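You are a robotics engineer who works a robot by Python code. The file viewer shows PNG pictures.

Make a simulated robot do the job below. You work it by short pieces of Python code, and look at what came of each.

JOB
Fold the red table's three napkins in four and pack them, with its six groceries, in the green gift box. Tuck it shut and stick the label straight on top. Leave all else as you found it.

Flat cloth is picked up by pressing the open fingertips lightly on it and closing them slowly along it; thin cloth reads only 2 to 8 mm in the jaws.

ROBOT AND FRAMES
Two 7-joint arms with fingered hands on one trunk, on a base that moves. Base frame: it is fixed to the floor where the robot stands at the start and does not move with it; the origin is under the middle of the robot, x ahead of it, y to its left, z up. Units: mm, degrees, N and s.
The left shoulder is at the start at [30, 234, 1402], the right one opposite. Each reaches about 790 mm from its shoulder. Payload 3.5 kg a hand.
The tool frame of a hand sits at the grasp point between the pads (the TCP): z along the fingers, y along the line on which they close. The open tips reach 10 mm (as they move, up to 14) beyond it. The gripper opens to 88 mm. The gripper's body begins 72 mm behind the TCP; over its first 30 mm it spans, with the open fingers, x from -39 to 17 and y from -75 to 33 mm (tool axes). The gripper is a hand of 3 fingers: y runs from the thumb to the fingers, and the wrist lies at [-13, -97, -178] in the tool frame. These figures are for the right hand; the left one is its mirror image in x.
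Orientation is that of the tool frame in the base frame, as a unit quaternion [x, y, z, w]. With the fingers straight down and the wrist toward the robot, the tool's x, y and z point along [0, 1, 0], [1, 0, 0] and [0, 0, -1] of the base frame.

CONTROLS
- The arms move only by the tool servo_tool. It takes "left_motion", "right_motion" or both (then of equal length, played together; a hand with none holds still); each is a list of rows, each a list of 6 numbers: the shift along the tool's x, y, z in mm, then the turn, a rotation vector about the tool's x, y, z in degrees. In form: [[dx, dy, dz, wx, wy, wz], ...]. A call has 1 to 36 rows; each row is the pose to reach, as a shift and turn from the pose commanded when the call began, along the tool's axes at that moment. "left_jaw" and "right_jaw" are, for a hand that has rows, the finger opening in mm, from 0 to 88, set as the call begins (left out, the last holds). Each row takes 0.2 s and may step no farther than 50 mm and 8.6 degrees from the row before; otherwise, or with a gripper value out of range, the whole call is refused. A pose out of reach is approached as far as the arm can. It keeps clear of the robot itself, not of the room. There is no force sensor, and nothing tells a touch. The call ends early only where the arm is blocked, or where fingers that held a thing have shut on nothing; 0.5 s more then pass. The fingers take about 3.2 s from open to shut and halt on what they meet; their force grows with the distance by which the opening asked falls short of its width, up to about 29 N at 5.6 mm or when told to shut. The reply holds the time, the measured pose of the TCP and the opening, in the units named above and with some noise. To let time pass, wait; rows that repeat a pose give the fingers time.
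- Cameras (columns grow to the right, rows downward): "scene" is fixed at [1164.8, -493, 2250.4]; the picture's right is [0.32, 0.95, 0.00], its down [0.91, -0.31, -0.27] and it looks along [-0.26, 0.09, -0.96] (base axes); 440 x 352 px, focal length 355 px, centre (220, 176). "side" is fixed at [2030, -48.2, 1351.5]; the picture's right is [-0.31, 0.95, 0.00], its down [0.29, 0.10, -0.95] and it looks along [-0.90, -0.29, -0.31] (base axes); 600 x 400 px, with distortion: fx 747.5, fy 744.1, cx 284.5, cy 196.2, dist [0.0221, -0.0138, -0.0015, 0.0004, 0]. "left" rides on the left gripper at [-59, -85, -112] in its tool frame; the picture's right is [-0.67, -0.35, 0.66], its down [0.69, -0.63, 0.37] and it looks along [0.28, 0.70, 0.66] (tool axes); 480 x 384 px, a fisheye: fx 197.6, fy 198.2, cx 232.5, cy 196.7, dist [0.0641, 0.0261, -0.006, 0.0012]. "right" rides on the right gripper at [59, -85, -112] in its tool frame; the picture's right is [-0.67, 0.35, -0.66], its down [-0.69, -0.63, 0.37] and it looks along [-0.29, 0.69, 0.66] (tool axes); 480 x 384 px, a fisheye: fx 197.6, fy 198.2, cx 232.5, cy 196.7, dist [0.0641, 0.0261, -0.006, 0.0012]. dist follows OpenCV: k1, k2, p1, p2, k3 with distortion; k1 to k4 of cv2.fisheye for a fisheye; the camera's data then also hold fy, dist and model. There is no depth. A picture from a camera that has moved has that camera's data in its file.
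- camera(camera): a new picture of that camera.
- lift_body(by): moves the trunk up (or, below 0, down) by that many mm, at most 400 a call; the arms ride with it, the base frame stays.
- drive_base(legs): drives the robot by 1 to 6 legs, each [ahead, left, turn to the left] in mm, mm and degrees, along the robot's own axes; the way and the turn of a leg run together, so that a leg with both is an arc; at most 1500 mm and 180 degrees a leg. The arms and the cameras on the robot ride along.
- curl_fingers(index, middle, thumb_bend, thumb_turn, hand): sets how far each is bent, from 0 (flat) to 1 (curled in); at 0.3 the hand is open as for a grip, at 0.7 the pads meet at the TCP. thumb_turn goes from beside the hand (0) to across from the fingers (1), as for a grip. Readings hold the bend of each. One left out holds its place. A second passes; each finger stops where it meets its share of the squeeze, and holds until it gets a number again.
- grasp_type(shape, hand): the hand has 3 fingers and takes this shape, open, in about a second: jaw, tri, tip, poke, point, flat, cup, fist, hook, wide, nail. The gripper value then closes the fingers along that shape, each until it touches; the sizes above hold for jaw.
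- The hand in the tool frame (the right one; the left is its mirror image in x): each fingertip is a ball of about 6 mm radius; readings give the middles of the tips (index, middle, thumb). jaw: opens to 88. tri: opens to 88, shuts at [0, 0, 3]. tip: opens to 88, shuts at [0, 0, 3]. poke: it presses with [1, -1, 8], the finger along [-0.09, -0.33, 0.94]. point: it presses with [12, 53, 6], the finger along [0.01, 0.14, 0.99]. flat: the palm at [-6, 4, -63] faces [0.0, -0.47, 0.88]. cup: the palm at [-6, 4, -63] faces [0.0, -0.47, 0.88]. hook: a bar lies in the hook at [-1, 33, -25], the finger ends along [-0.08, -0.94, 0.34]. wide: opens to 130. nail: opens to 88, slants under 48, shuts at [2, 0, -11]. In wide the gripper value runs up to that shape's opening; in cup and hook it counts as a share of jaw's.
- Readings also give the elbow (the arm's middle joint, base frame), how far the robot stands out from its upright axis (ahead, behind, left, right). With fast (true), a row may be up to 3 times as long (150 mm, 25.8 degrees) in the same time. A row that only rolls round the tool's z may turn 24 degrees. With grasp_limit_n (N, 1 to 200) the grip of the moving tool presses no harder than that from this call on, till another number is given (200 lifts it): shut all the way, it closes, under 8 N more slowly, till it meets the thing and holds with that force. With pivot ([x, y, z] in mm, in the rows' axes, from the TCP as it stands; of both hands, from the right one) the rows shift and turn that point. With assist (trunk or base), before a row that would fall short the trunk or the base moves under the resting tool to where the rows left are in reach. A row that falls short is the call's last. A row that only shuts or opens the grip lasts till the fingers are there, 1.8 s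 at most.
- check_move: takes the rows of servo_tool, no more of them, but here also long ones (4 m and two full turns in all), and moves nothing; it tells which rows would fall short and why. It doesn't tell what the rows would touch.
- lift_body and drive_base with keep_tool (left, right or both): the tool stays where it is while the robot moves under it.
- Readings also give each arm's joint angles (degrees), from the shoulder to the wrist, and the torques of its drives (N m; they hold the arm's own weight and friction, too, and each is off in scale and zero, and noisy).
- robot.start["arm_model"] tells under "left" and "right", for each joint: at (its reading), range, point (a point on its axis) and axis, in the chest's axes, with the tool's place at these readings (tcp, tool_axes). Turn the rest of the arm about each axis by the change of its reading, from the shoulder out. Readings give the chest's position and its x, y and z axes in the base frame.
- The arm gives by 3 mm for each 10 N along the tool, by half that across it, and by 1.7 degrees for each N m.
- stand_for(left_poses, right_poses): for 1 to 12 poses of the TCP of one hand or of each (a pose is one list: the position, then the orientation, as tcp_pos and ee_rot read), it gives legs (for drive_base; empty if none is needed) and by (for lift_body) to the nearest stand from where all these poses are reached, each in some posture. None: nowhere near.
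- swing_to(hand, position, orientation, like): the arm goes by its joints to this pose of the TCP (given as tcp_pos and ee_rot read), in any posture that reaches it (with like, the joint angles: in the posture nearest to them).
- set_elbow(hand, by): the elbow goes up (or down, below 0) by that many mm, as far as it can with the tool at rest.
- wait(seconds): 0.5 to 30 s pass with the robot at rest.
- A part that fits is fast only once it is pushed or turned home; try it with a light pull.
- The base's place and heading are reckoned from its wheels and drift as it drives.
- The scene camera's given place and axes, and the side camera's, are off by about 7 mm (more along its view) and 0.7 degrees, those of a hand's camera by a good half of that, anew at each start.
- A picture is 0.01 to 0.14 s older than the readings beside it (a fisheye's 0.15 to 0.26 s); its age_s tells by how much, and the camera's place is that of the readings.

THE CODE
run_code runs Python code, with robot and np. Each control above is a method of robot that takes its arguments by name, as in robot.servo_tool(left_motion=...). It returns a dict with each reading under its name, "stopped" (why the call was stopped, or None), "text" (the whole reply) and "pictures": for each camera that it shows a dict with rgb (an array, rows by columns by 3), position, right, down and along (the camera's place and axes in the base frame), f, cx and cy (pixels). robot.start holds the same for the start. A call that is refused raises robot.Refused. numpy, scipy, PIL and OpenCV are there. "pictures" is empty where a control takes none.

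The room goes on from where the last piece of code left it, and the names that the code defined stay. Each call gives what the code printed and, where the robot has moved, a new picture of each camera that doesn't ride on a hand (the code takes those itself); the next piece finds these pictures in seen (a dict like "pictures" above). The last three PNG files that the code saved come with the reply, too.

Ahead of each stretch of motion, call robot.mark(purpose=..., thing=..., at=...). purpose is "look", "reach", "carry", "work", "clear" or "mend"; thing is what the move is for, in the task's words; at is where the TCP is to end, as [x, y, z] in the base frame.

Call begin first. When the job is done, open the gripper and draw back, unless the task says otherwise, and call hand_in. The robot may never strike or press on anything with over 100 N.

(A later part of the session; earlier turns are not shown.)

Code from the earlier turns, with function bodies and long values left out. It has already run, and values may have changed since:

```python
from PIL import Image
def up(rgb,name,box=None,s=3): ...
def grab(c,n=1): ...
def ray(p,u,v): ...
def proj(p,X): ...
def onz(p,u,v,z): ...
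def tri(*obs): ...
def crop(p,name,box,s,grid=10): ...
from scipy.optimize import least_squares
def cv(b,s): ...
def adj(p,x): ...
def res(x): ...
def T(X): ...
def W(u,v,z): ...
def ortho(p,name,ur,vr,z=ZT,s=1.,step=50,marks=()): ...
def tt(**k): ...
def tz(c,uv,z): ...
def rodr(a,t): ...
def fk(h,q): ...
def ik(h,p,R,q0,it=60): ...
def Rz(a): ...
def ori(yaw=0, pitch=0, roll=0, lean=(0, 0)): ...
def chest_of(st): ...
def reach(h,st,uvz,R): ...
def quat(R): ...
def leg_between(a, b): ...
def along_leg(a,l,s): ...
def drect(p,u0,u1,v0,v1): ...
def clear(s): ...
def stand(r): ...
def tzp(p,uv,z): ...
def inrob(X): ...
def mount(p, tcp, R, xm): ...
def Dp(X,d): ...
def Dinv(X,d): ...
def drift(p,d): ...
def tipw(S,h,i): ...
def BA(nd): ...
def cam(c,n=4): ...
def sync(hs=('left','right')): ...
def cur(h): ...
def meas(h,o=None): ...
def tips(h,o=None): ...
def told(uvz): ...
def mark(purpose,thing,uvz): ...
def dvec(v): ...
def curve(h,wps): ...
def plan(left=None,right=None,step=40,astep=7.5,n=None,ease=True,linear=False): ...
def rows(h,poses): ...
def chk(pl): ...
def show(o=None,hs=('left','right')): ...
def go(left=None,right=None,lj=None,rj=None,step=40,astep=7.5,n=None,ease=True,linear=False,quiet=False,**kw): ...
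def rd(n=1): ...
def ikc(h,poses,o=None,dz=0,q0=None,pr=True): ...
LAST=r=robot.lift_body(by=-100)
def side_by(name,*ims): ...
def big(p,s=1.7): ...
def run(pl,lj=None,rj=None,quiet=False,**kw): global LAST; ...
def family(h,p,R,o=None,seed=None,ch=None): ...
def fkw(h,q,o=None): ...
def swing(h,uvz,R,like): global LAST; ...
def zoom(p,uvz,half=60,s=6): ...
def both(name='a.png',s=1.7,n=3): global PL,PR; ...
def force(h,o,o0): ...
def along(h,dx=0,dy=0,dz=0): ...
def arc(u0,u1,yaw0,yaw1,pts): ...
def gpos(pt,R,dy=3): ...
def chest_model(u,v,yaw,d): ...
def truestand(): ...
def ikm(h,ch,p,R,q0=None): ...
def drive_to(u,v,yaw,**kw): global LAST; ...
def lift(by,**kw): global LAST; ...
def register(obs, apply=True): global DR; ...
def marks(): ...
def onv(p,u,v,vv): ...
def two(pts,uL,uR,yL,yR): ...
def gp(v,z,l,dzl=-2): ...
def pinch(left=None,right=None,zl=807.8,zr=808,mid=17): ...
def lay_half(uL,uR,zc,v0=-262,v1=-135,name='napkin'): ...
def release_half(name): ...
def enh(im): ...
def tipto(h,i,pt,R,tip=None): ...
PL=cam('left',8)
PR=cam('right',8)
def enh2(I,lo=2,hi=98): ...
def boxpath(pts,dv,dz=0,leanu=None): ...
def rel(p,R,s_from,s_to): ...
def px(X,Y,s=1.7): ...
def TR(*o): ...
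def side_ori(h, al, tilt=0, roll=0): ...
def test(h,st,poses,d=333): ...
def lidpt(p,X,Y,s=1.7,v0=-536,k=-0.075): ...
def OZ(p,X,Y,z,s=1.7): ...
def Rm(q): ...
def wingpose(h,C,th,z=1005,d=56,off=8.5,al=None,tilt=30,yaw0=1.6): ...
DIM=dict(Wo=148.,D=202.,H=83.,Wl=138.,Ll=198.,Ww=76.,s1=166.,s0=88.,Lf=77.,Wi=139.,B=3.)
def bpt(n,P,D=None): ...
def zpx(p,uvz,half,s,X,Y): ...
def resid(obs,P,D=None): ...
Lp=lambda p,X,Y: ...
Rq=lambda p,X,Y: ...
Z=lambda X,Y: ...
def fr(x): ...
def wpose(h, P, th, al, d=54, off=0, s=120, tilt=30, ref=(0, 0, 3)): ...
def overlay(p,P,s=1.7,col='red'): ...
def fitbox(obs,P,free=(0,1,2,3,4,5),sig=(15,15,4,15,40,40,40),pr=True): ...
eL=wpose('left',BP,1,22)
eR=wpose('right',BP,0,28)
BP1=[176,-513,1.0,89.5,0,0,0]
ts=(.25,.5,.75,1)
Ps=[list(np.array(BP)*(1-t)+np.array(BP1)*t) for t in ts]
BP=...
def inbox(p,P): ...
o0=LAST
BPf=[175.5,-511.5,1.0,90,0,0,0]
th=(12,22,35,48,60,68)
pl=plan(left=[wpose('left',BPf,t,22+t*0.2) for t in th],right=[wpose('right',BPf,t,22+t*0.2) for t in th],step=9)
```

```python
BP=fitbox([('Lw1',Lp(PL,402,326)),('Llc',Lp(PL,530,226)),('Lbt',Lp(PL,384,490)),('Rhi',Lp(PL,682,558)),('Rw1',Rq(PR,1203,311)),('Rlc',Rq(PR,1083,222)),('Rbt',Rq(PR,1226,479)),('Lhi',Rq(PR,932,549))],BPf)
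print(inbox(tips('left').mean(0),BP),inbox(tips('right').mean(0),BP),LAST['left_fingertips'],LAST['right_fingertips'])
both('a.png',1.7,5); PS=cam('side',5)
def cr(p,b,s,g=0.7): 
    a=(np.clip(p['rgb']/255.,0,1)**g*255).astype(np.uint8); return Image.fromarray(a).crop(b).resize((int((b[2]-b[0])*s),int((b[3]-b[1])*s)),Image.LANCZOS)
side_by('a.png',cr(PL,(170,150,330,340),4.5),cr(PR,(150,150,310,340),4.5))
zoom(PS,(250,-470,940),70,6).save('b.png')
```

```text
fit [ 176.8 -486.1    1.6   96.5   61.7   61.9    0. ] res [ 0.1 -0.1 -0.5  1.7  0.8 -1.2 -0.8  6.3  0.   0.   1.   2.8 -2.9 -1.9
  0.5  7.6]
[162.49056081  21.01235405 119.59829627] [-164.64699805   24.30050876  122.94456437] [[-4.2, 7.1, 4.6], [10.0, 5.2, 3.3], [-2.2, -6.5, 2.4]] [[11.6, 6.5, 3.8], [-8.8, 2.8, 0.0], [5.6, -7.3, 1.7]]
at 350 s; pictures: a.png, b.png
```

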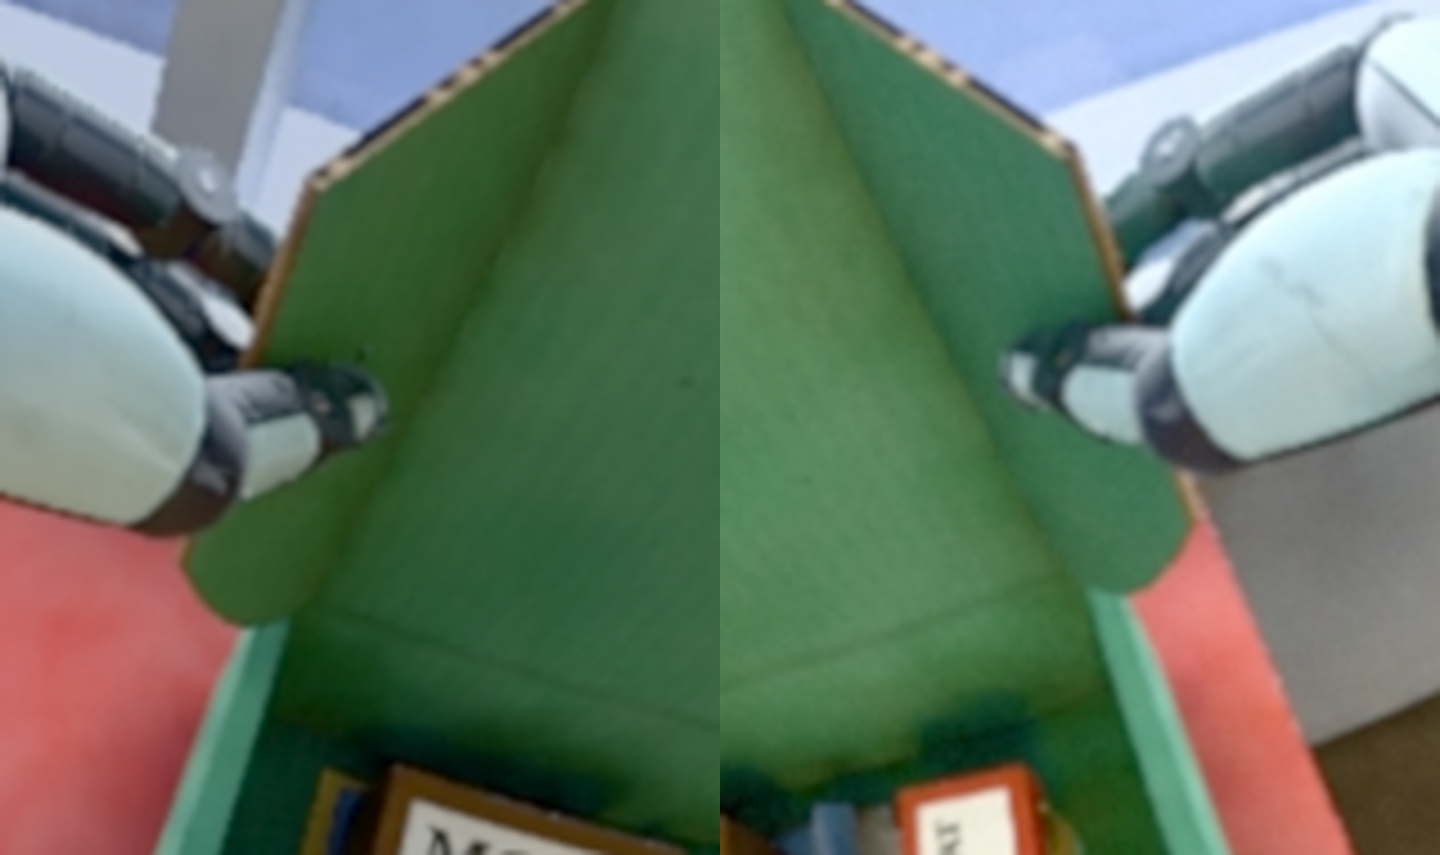

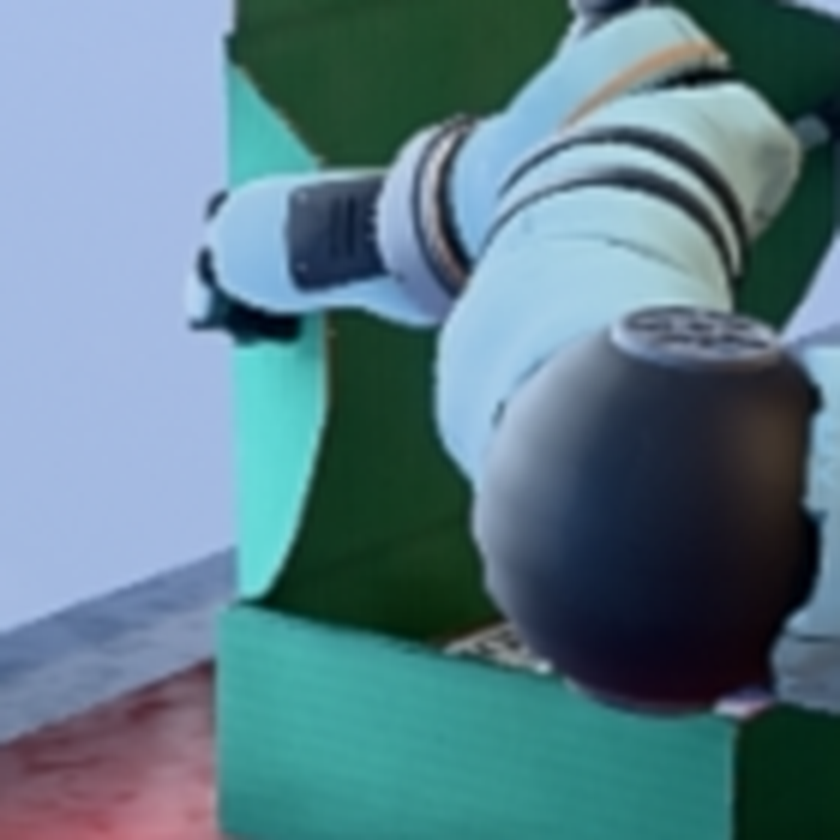

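```python
Z=lambda X,Y:zpx(PS,(250,-470,940),70,6,X,Y)
BP=fitbox([('Lw1',Lp(PL,402,326)),('Llc',Lp(PL,530,226)),('Rw1',Rq(PR,1203,311)),('Rlc',Rq(PR,1083,222)),('Lbt',Z(219,605)),('Lft',Z(735,722)),('Llc',Z(226,35)),('Lw1',Z(322,162)),('Lw0',Z(328,400))],BPf)
print(inbox(tips('left')[:2].mean(0),BP),inbox(tips('right')[:2].mean(0),BP))
BPf=[BP[0],BP[1],BP[2],BP[3],0,0,0]
def fpose(h,P,th,al,jaw,d=54,**k): return wpose(h,P,th,al,d=d,off=7.5,ref=((2 if h=='left' else -2),jaw/2+6,3),**k)
for h in ('left','right'): print(h,cur(h)[0],[np.round(fpose(h,BPf,t,36,j)[0]) for t,j in [(62,0),(70,15),(80,30),(92,30)]])
```

```text
fit [ 177.1 -505.4    1.8   92.    60.9   61.7    0. ] res [-0.1 -0.6  0.1 -1.  -0.  -0.1  1.   0.2 -0.7  0.9 -0.2  0.3  0.5  0.6
  1.3  1.3  1.   0.7]
[165.54951     36.71883206 117.88517679] [-167.30135465   41.37194326  121.69156322]
left [ 335.27707639 -457.68489112 1006.45183283] [array([ 344., -455., 1010.]), array([ 333., -445., 1010.]), array([ 319., -436., 1010.]), array([ 308., -433., 1010.])]
right [  13.94213527 -463.29381339 1006.45183283] [array([   8., -466., 1010.]), array([  18., -455., 1010.]), array([  31., -445., 1010.]), array([  42., -442., 1010.])]
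at 350 s; pictures: none, as the robot has not moved
```

```python
seq=[(66,4),(70,10),(74,16),(78,22),(83,28),(88,30),(92,30)]
pl={h:[fpose(h,BPf,t,36,j,d=53,s=117) for t,j in seq] for h in ('left','right')}; chk(pl); run(pl,lj=30,rj=30)
print('F left',force('left',LAST,o0),'F right',force('right',LAST,o0),LAST['left_fingertips'],LAST['right_fingertips'])
both('a.png',1.7,3); Q=list(BPf); Q[4]=Q[5]=92; side_by('a.png',overlay(PL,Q),overlay(PR,Q))
```

```text
CHECK {'left': 7, 'right': 7} every row is in reach
left fingertips at the last pose, as now bent (base frame): [[602.0, -423.0, 1013.0], [611.0, -417.0, 999.0], [602.0, -409.0, 1010.0]]
right fingertips at the last pose, as now bent (base frame): [[353.0, -338.0, 1012.0], [349.0, -327.0, 998.0], [362.0, -327.0, 1008.0]]
t 351.7 rows 7 trunk [-122.0, 332.0]
left tcp [ 309.5 -433.7 1008.3] err [1.4 0.7 1.3] rot err 0.5 w 33.4 tipz [1002.8  993.3 1001.4] elbow [ 633. -128. 1063.] q [ 93.  68. -62. 114.  57. -75. 164.]
right tcp [  41.5 -442.2 1008.8] err [-0.6  0.4  1.8] rot err 0.3 w 32.3 tipz [1004.5  993.  1001.9] elbow [-227.  -92.  966.] q [ 71.  57. -29. 106.  61. -74. 131.]
F left [9.3 5.5 1.7] F right [-3.6  6.3  3.9] [[-2.1, 23.9, 2.8], [8.6, 21.1, 3.2], [0.2, -22.4, 1.4]] [[3.8, 23.7, 3.5], [-9.0, 21.2, 4.3], [-0.2, -21.7, 1.3]]
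at 353 s; pictures: scene, side, a.png
```

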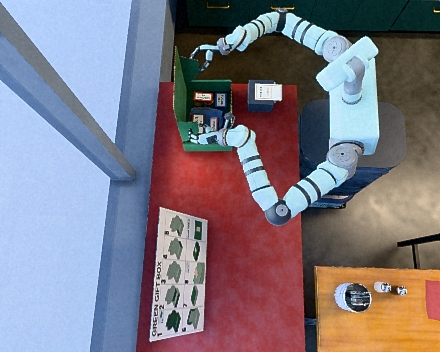

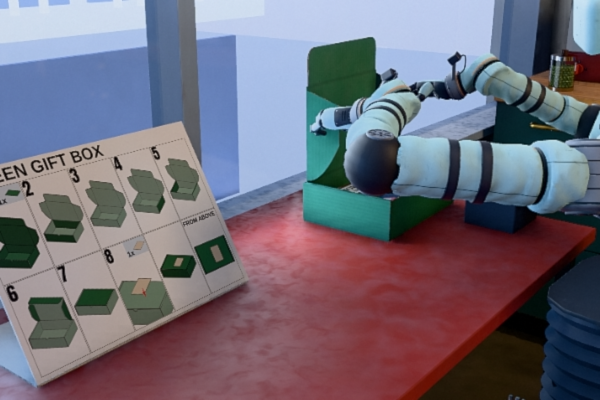

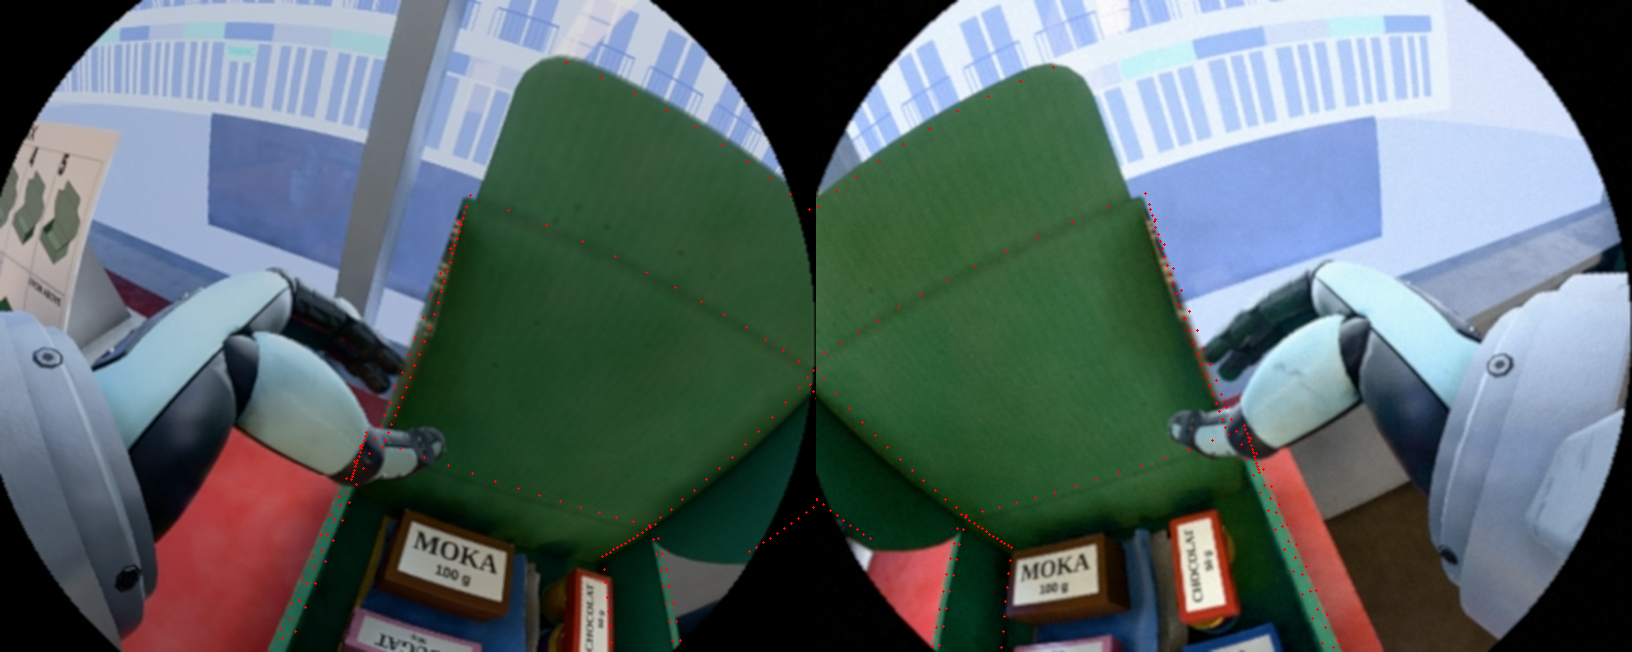

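```python
def bp(X,Y,z,P): q=bpt((X,Y,0),P); q[2]=z; return q
def sym(fn): return {h:fn(h,1 if h=='left' else -1) for h in ('left','right')}
Rf=lambda P,pitch,yaw=0: ori(P[2]+yaw,pitch)
mark('reach','front flap of the lid',bp(-105,0,1140,BPf))
W_=sym(lambda h,s:[fpose(h,BPf,78,36,30,d=54,s=117),fpose(h,BPf,64,34,30,d=62,s=118),fpose(h,BPf,60,32,30,d=98,s=130),(bp(s*160,88,1095,BPf),Rz(BPf[2])@side_ori(h,22,48)),(bp(s*115,50,1162,BPf),ori(BPf[2]-s*4,32,-s*10)),(bp(s*105,28,1168,BPf),Rf(BPf,36))])
print(np.round(dvec(ori(0,32,-10)[:,2]),2))
pl=plan(**W_,step=26); chk(pl); a=ikc('left',pl['left']); b=ikc('right',pl['right'])
print(np.round([inbox(p,BPf) for p,R in pl['left']]))
```

```text
[-0.17 -0.52 -0.84]
CHECK {'left': 15, 'right': 15} every row is in reach
left fingertips at the last pose, as now bent (base frame): [[557.0, -457.0, 1177.0], [571.0, -462.0, 1178.0], [574.0, -426.0, 1154.0]]
right fingertips at the last pose, as now bent (base frame): [[368.0, -393.0, 1178.0], [354.0, -389.0, 1177.0], [374.0, -358.0, 1153.0]]
left maxerr [0. 0. 0. 0. 0. 0. 0. 0. 0. 0. 0. 0. 0. 0. 0.] q [123.  52. -70.  85.  71. -90.  95.] elbow [ 529. -160. 1168.]
right maxerr [0. 0. 0. 0. 0. 0. 0. 0. 0. 0. 0. 0. 0. 0. 0.] q [107.  49. -43.  84.  64. -89.  74.] elbow [-140. -153. 1099.]
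[[147.  65. 122.]
 [170.  72. 125.]
 [184.  94. 135.]
 [180.  93. 155.]
 [171.  91. 184.]
 [161.  88. 208.]
 [153.  85. 224.]
 [146.  80. 237.]
 [138.  75. 249.]
 [131.  69. 260.]
 [124.  61. 268.]
 [118.  54. 275.]
 [112.  44. 280.]
 [107.  34. 282.]
 [105.  28. 283.]]
at 353 s; pictures: scene, side
```

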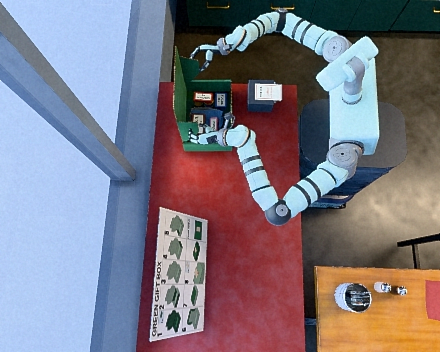

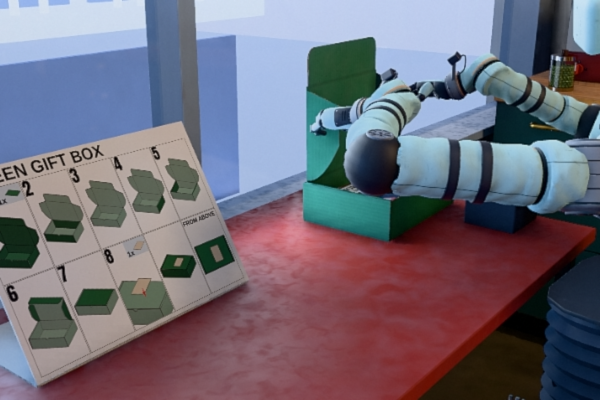

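```python
run(pl,lj=34,rj=34)
both('a.png',1.7,3); PS=cam('side',5); Q=list(BPf); Q[4]=Q[5]=67; side_by('a.png',overlay(PL,Q),overlay(PR,Q))
overlay(PS,Q,3).crop((800,60,1400,760)).save('b.png')
```

```text
t 356.8 rows 15 trunk [-122.0, 332.0]
left tcp [ 281.1 -473.9 1168. ] err [-0.1  0.3 -0. ] rot err 0.1 w 34.6 tipz [1172.9 1172.5 1146.6] elbow [ 530. -157. 1168.] q [123.  52. -68.  86.  71. -91.  94.]
right tcp [  70.6 -480.7 1167.6] err [-0.8  0.  -0.4] rot err 0.3 w 33.8 tipz [1172.7 1171.  1145.6] elbow [-141. -150. 1100.] q [107.  49. -43.  84.  64. -89.  74.]
at 357 s; pictures: scene, side, a.png, b.png
```

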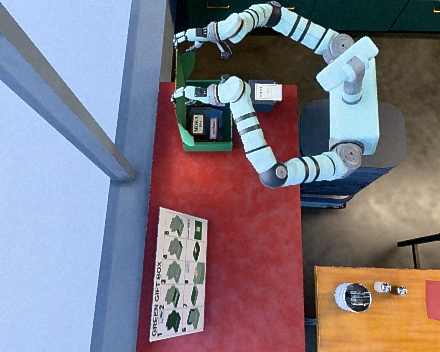

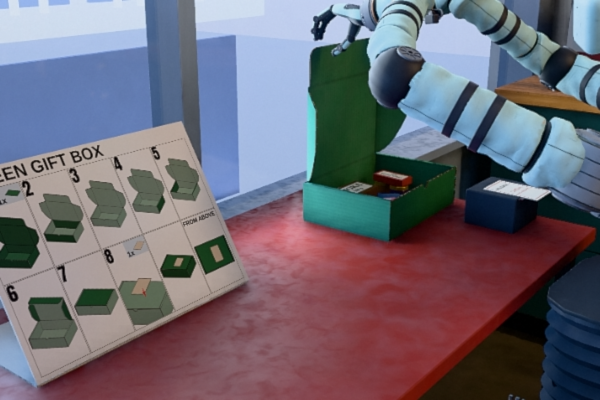

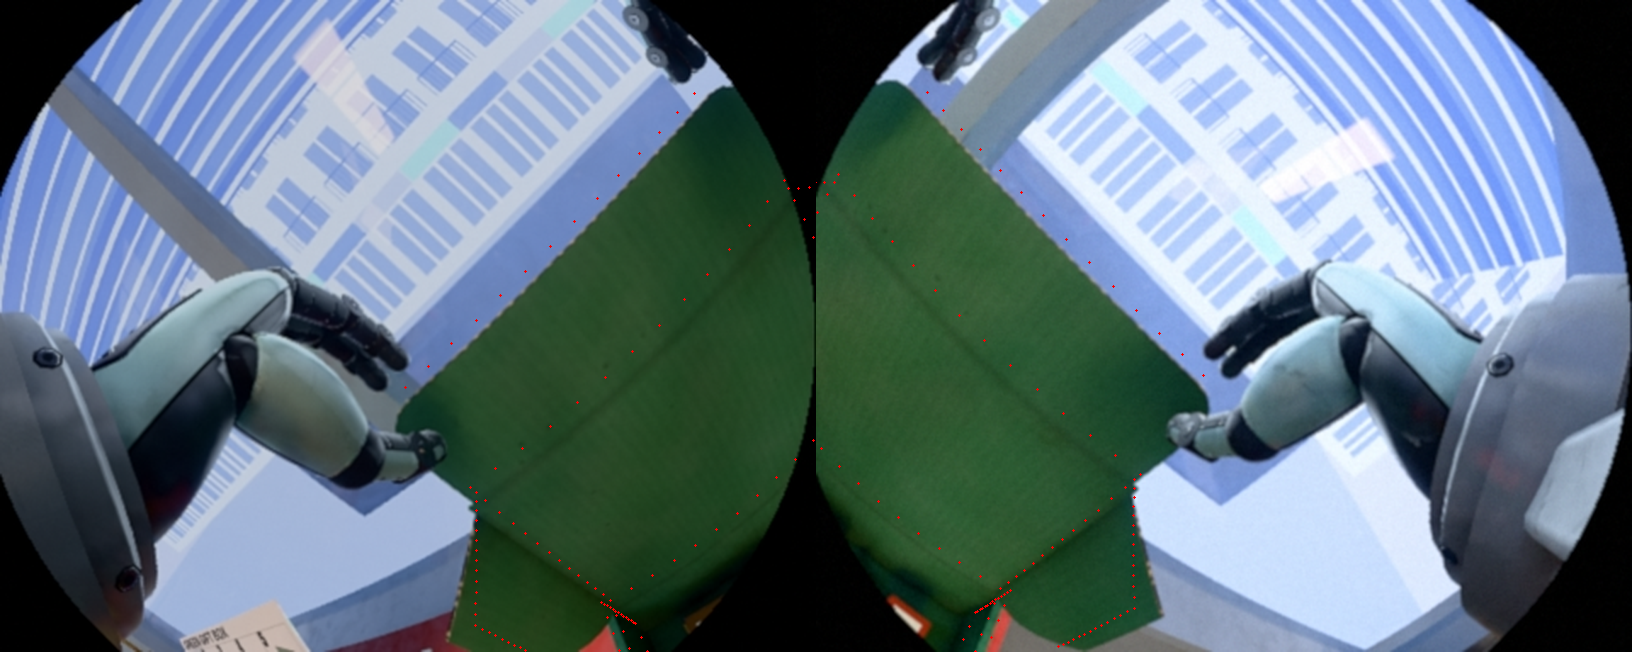

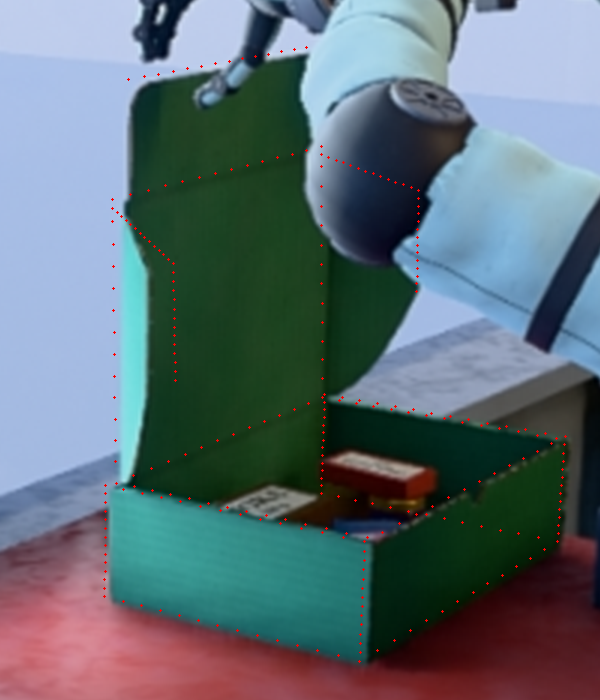

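```python
Sd=lambda X,Y,p=None:(p or PS,X+800,Y+60,3)
Q=list(BPf); Q[4]=Q[5]=45
BP=fitbox([('Llc',Lp(PL,470,507)),('Lct',Lp(PL,475,515)),('Lw1',Lp(PL,449,640)),('Rlc',Rq(PR,1137,484)),('Rw1',Rq(PR,1163,616)),('Rhi',Rq(PR,1000,604)),('Lbb',Sd(111,602)),('Lbt',Sd(112,487)),('Lft',Sd(372,543)),('Lfb',Sd(368,661)),('Rft',Sd(568,443)),('Rfb',Sd(561,553)),('Llc',Sd(125,201)),('Lw1',Sd(147,267))],Q)
DIM['Lf']=73.
side_by('a.png',overlay(PL,BP),overlay(PR,BP))
print(bpt('Lfl',BP),bpt('Rfl',BP))
```

```text
fit [ 179.  -499.6    2.    89.5   47.4   42.9    0. ] res [-0.2 -0.5  0.7 -2.4 -1.  -0.1 -0.5  1.8 -0.5 -0.6 -1.7 -6.9 -0.1 -0.9
 -0.3  0.2  0.3  0.4 -0.1  1.   1.  -1.6  0.7 -3.1  1.4  0.3  2.2  2.3]
[ 293.81629669 -493.26116983 1156.37048079] [  64.04093218 -501.41041703 1156.37048079]
at 357 s; pictures: a.png
```

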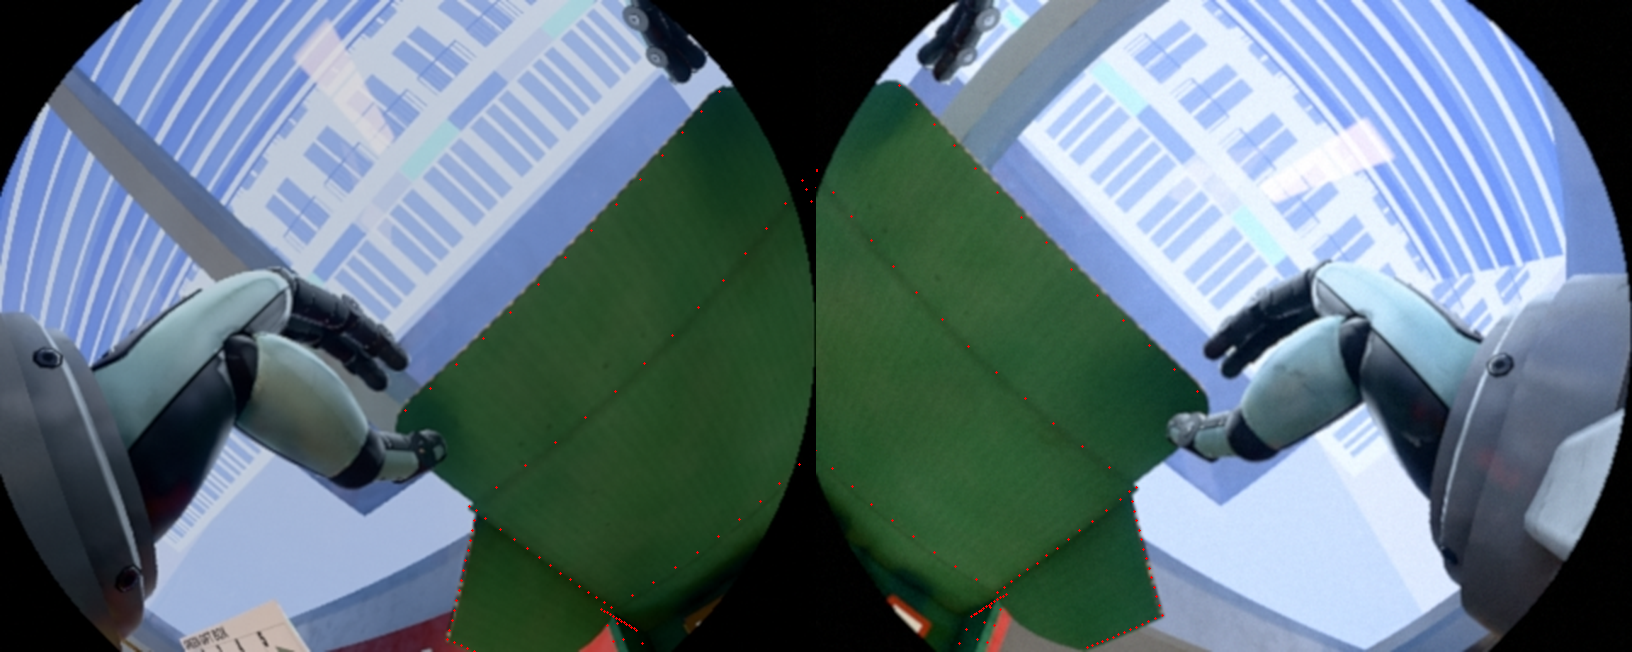

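```python
def flpose(h,P,th,pitch,X=98,d=52,off=0,ref=(0,0,3),yaw=0):
    sg=1 if h=='left' else -1; t=np.radians(th); ph=np.radians(P[3])
    e=np.array([0,np.cos(ph),np.sin(ph)]); nin=np.array([0,np.sin(ph),-np.cos(ph)])
    q=np.array([sg*X,0,0])+e*DIM['Ll']+(e*np.cos(t)+nin*np.sin(t))*d+(e*np.sin(t)-nin*np.cos(t))*(off+1.5)
    R=ori(P[2]+yaw,pitch); return bpt(q,P)-dvec(R@np.array(ref,float)),R
W_=sym(lambda h,s:[flpose(h,BP,0,34,X=101,d=82,off=-6),flpose(h,BP,0,31,d=68,off=0),flpose(h,BP,0,30)])
pl=plan(**W_,step=14); chk(pl); run(pl,lj=30,rj=30)
go(**sym(lambda h,s:[flpose(h,BP,0,30)]),n=1,lj=0,rj=0,grasp_limit_n=16)
o0=LAST; print(LAST['left_fingertips'],LAST['right_fingertips'])
mark('work','fold the front flap in',flpose('right',BP,112,42)[0])
pl=plan(**sym(lambda h,s:[flpose(h,BP,t,30+t*0.2) for t in (10,20,32,45,58)]),step=9); chk(pl); run(pl)
print('F left',force('left',LAST,o0),'F right',force('right',LAST,o0),LAST['left_fingertips'],LAST['right_fingertips'])
both('a.png',1.7,3); PS=cam('side',4); Q=list(BP); Q[6]=58; side_by('a.png',overlay(PL,Q),overlay(PR,Q))
overlay(PS,Q,3).crop((800,60,1400,760)).save('b.png')
```

```text
CHECK {'left': 5, 'right': 5} every row is in reach
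left fingertips at the last pose, as now bent (base frame): [[546.0, -477.0, 1147.0], [559.0, -482.0, 1147.0], [563.0, -441.0, 1125.0]]
right fingertips at the last pose, as now bent (base frame): [[369.0, -418.0, 1147.0], [356.0, -413.0, 1145.0], [377.0, -378.0, 1124.0]]
t 358.2 rows 5 trunk [-122.0, 332.0]
left tcp [ 276.6 -494.2 1138.3] err [-0.3 -0.2  0.3] rot err 0.4 w 29.3 tipz [1139.6 1140.4 1119.6] elbow [ 514. -165. 1161.] q [122.  49. -70.  79.  74. -88.  90.]
right tcp [  80.9 -501.  1137.4] err [-0.1  0.  -0.6] rot err 0.3 w 29.3 tipz [1139.7 1138.3 1118.3] elbow [-119. -159. 1096.] q [108.  44. -44.  76.  66. -89.  71.]
t 360.3 rows 1 trunk [-122.0, 332.0]
left tcp [ 276.3 -494.  1137.1] err [-0.6  0.  -0.9] rot err 0.3 w 0.8 tipz [1131.1 1129.4 1125.3] elbow [ 513. -165. 1161.] q [122.  49. -70.  79.  75. -88.  90.]
right tcp [  81.1 -501.4 1136.7] err [ 0.1 -0.4 -1.3] rot err 0.3 w 1.5 tipz [1130.5 1130.1 1124.8] elbow [-119. -160. 1096.] q [108.  44. -44.  76.  67. -89.  71.]
[[-4.7, 4.3, 2.4], [10.8, 3.8, 4.2], [0.0, -7.2, 2.5]] [[2.5, 3.1, 2.0], [-7.7, 3.3, 2.6], [0.4, -8.3, 2.0]]
CHECK {'left': 8, 'right': 8} every row is in reach
left fingertips at the last pose, as now bent (base frame): [[565.0, -418.0, 1116.0], [579.0, -424.0, 1115.0], [573.0, -412.0, 1108.0]]
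right fingertips at the last pose, as now bent (base frame): [[386.0, -358.0, 1114.0], [376.0, -355.0, 1114.0], [387.0, -349.0, 1107.0]]
t 362.4 rows 8 trunk [-122.0, 332.0]
left tcp [ 273.8 -443.9 1122.2] err [-1.5  5.1  8.1] rot err 0.7 w 1.9 tipz [1118.5 1117.4 1115. ] elbow [ 548. -158. 1146.] q [118.  55. -72. 101.  61. -95. 110.]
right tcp [  76.8 -450.5 1121.5] err [-2.6  5.5  7.4] rot err 0.5 w 3.0 tipz [1117.  1116.4 1113.6] elbow [-169. -141. 1061.] q [ 97.  52. -44. 100.  53. -89.  85.]
F left [-0.6  2.2 16.6] F right [-2.3  5.8 17.6] [[-1.8, 6.8, 3.1], [7.8, 6.8, 4.6], [0.1, -1.2, 0.5]] [[5.6, 6.1, 3.5], [-5.0, 6.1, 4.2], [1.7, -3.0, -0.1]]
at 362 s; pictures: scene, side, a.png, b.png
```

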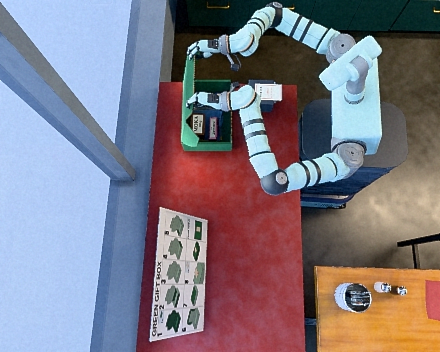

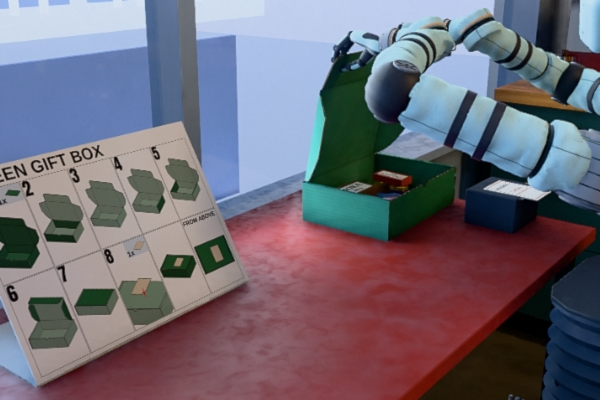

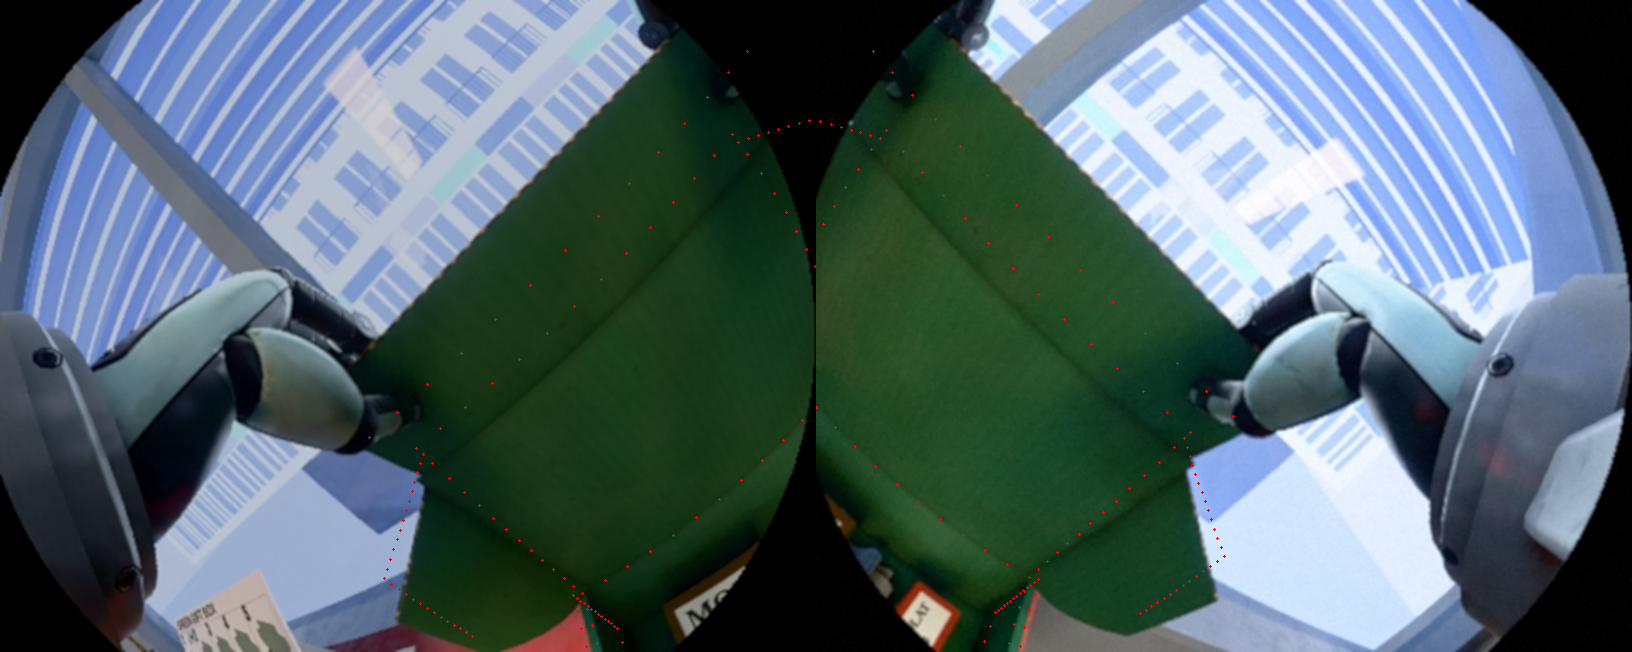

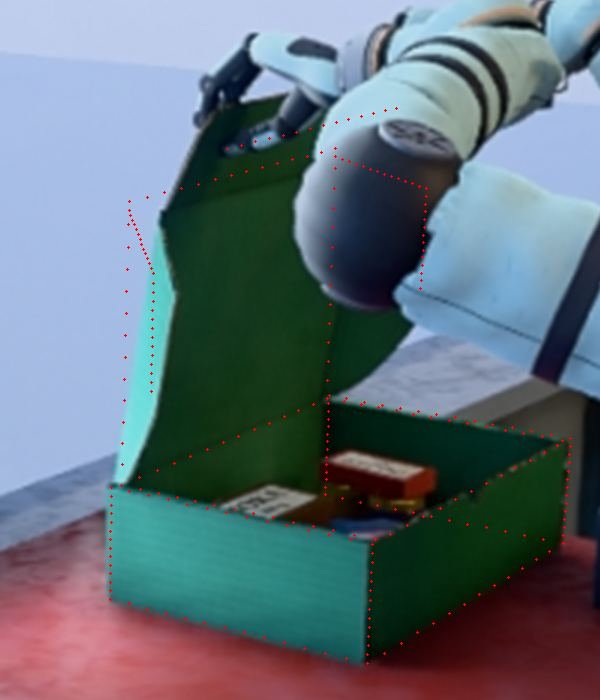

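```python
def edge_res(p,X,Y,s,A,B):
    pts=np.array([proj(p,W(*(A+(B-A)*t))) for t in np.linspace(-.15,1.15,120)]); q=np.array([X/s-.5,Y/s-.5]); dd=np.linalg.norm(pts-q,axis=1); i=min(max(dd.argmin(),1),118); t=pts[i+1]-pts[i-1]; t/=np.linalg.norm(t)
    return float(t[0]*(q-pts[i])[1]-t[1]*(q-pts[i])[0])
def fitbox2(obs,edges,P,free=(0,1,2,3,4,5,6),sig=(15,15,4,25,40,40,60)):
    P=np.array(P,float); free=list(free)
    def f_(x):
        Q=P.copy(); Q[free]=x; return np.r_[resid(obs,Q),[edge_res(*o,bpt(a,Q),bpt(b,Q)) for (a,b),o in edges],(x-P[free])/np.array(sig)[free]]
    s=least_squares(f_,P[free],loss='soft_l1',diff_step=None,x_scale=1.); Q=P.copy(); Q[free]=s.x
    print('fit',np.round(Q,1).tolist(),'res',np.round(s.fun[:2*len(obs)+len(edges)],1)); return list(Q)
FE=('Lfl','Rfl'); Q=list(BP); Q[3]=82; Q[6]=22
BP2=fitbox2([('Llc',Lp(PL,418,473)),('Lw1',Lp(PL,398,622)),('Rlc',Rq(PR,1193,460)),('Rw1',Rq(PR,1216,600)),('Lbb',Sd(109,601)),('Lbt',Sd(110,486)),('Lft',Sd(370,542)),('Lfb',Sd(366,661)),('Rft',Sd(567,442)),('Llc',Sd(161,215)),('Lw1',Sd(175,292))],[(FE,Lp(PL,420,294)),(FE,Lp(PL,600,107)),(FE,Rq(PR,1200,293)),(FE,Rq(PR,1020,102))],Q)
def inflap(p,P):
    q=inbox(p,P); ph=np.radians(P[3]); t=np.radians(P[6]); e=np.array([0,np.cos(ph),np.sin(ph)]); nin=np.array([0,np.sin(ph),-np.cos(ph)]); q=q-e*DIM['Ll']
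    return np.round([q[0],q@(e*np.cos(t)+nin*np.sin(t)),q@(e*np.sin(t)-nin*np.cos(t))],1)
for h in ('left','right'): print([inflap(t,BP2) for t in tips(h)])
side_by('a.png',cr(PL,(150,140,290,300),5),cr(PR,(190,140,330,300),5)); zoom(PS,(280,-470,1110),35,11).save('b.png')
```

```text
fit [176.9, -503.0, 2.0, 80.9, 51.1, 49.0, -29.1] res [-1.1  0.4 -0.5 -0.9  1.6 -0.1 -0.1 -0.1 -0.2 -1.2 -0.3  0.  -0.1  0.1
 -0.5  0.3  0.3 -1.7  1.  -1.9  4.8  0.5  1.   0.4 -0.1 -3.1]
[array([ 97.1,  35.1, -31. ]), array([106.7,  34.5, -29.7]), array([ 99. ,  29.3, -37. ])]
[array([-92.6,  33.6, -31. ]), array([-103.2,   33.2,  -30.3]), array([-96.4,  27.2, -38.4])]
at 362 s; pictures: a.png, b.png
```

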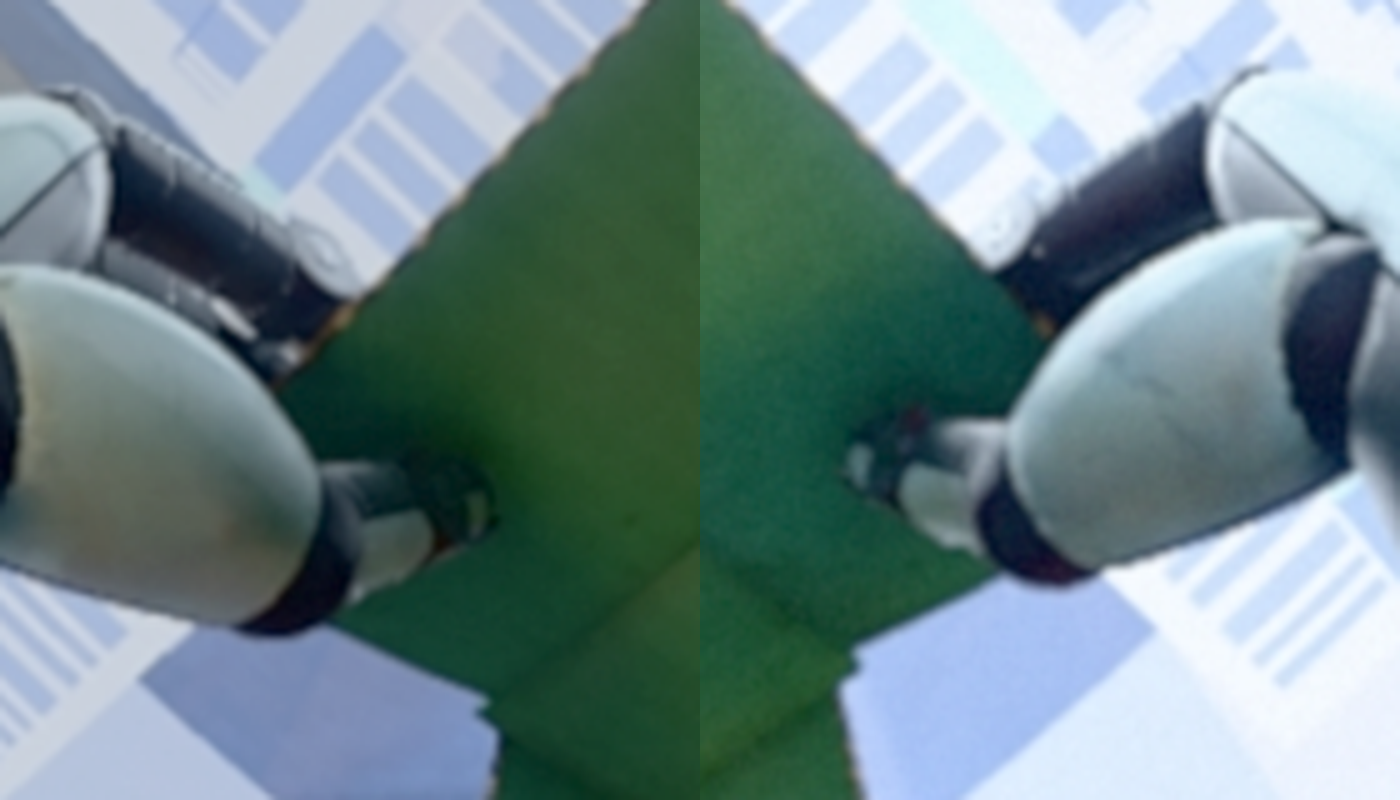

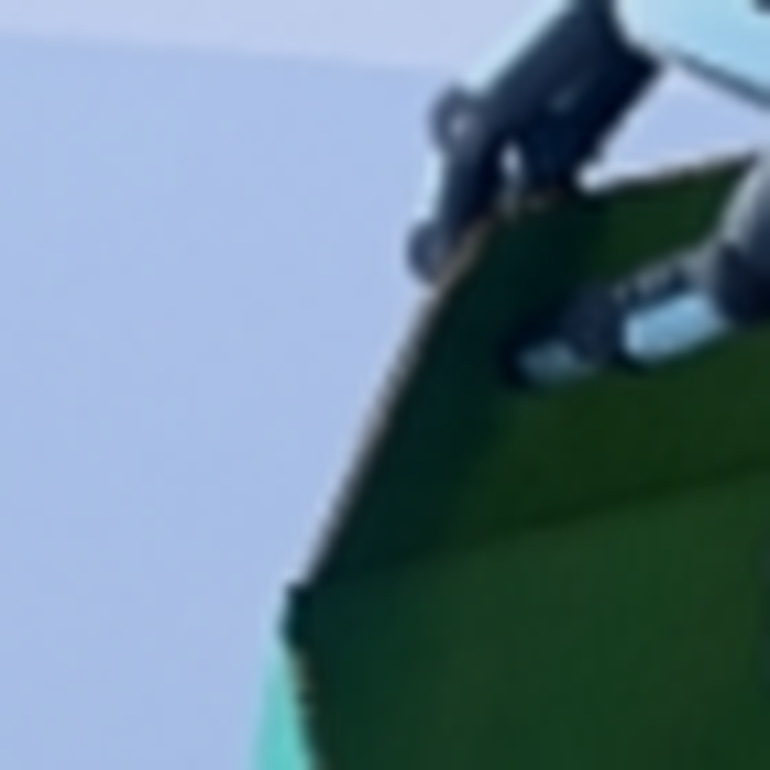

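```python
BP[0],BP[1]=177.5,-502
def wp(ph,th,pitch,d=46,**k):
    Q=list(BP); Q[3]=ph; return sym(lambda h,s:[flpose(h,Q,th,pitch,d=d,**k)])
def cat(*ws): return {h:sum([w[h] for w in ws],[]) for h in ws[0]}
print(inbox(meas('left')[0],BP),[inbox(wp(*a)['left'][0][0],BP) for a in [(81,20,42),(82,26,54),(84,35,64)]])
pl=plan(**cat(wp(81.5,23,50),wp(83,30,60),wp(85,39,69)),step=6,astep=5); chk(pl); run(pl)
print('F left',force('left',LAST,o0),'F right',force('right',LAST,o0),LAST['left_fingertips'],LAST['right_fingertips'])
both('a.png',1.7,3); PS=cam('side',4); Q=list(BP); Q[3]=85; Q[6]=39; side_by('a.png',overlay(PL,Q),overlay(PR,Q))
overlay(PS,Q,3).crop((800,60,1400,760)).save('b.png')
```

```text
[ 98.30479718  54.68428786 237.24816717] [array([ 98.        ,  54.03767534, 239.17413027]), array([ 98.        ,  54.52220161, 237.23473845]), array([ 98.        ,  52.48440201, 234.35678578])]
CHECK {'left': 7, 'right': 7} every row is in reach
left fingertips at the last pose, as now bent (base frame): [[568.0, -419.0, 1124.0], [576.0, -422.0, 1123.0], [570.0, -414.0, 1116.0]]
right fingertips at the last pose, as now bent (base frame): [[387.0, -359.0, 1122.0], [378.0, -356.0, 1122.0], [385.0, -351.0, 1115.0]]
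t 364.2 rows 7 trunk [-122.0, 332.0]
left tcp [ 273.6 -447.3 1118. ] err [-0.   0.3  0.2] rot err 0.3 w 0.0 tipz [1115.8 1115.8 1105.9] elbow [ 558. -167. 1106.] q [ 109.   55.  -77.  110.   26. -101.  127.]
right tcp [  77.1 -453.5 1118.3] err [-0.6  1.   0.5] rot err 0.4 w 1.5 tipz [1115.2 1113.6 1106.1] elbow [-187. -129. 1005.] q [ 85.  52. -46. 109.  11. -77.  98.]
F left [ 0.5 -1.9  1.1] F right [ 0.6 -1.5  3.8] [[-6.0, 5.6, 4.0], [12.2, 5.2, 2.9], [-0.4, -5.7, 2.2]] [[7.5, 4.3, 3.1], [-9.6, 2.4, 2.6], [1.0, -6.3, 1.0]]
at 364 s; pictures: scene, side, a.png, b.png
```

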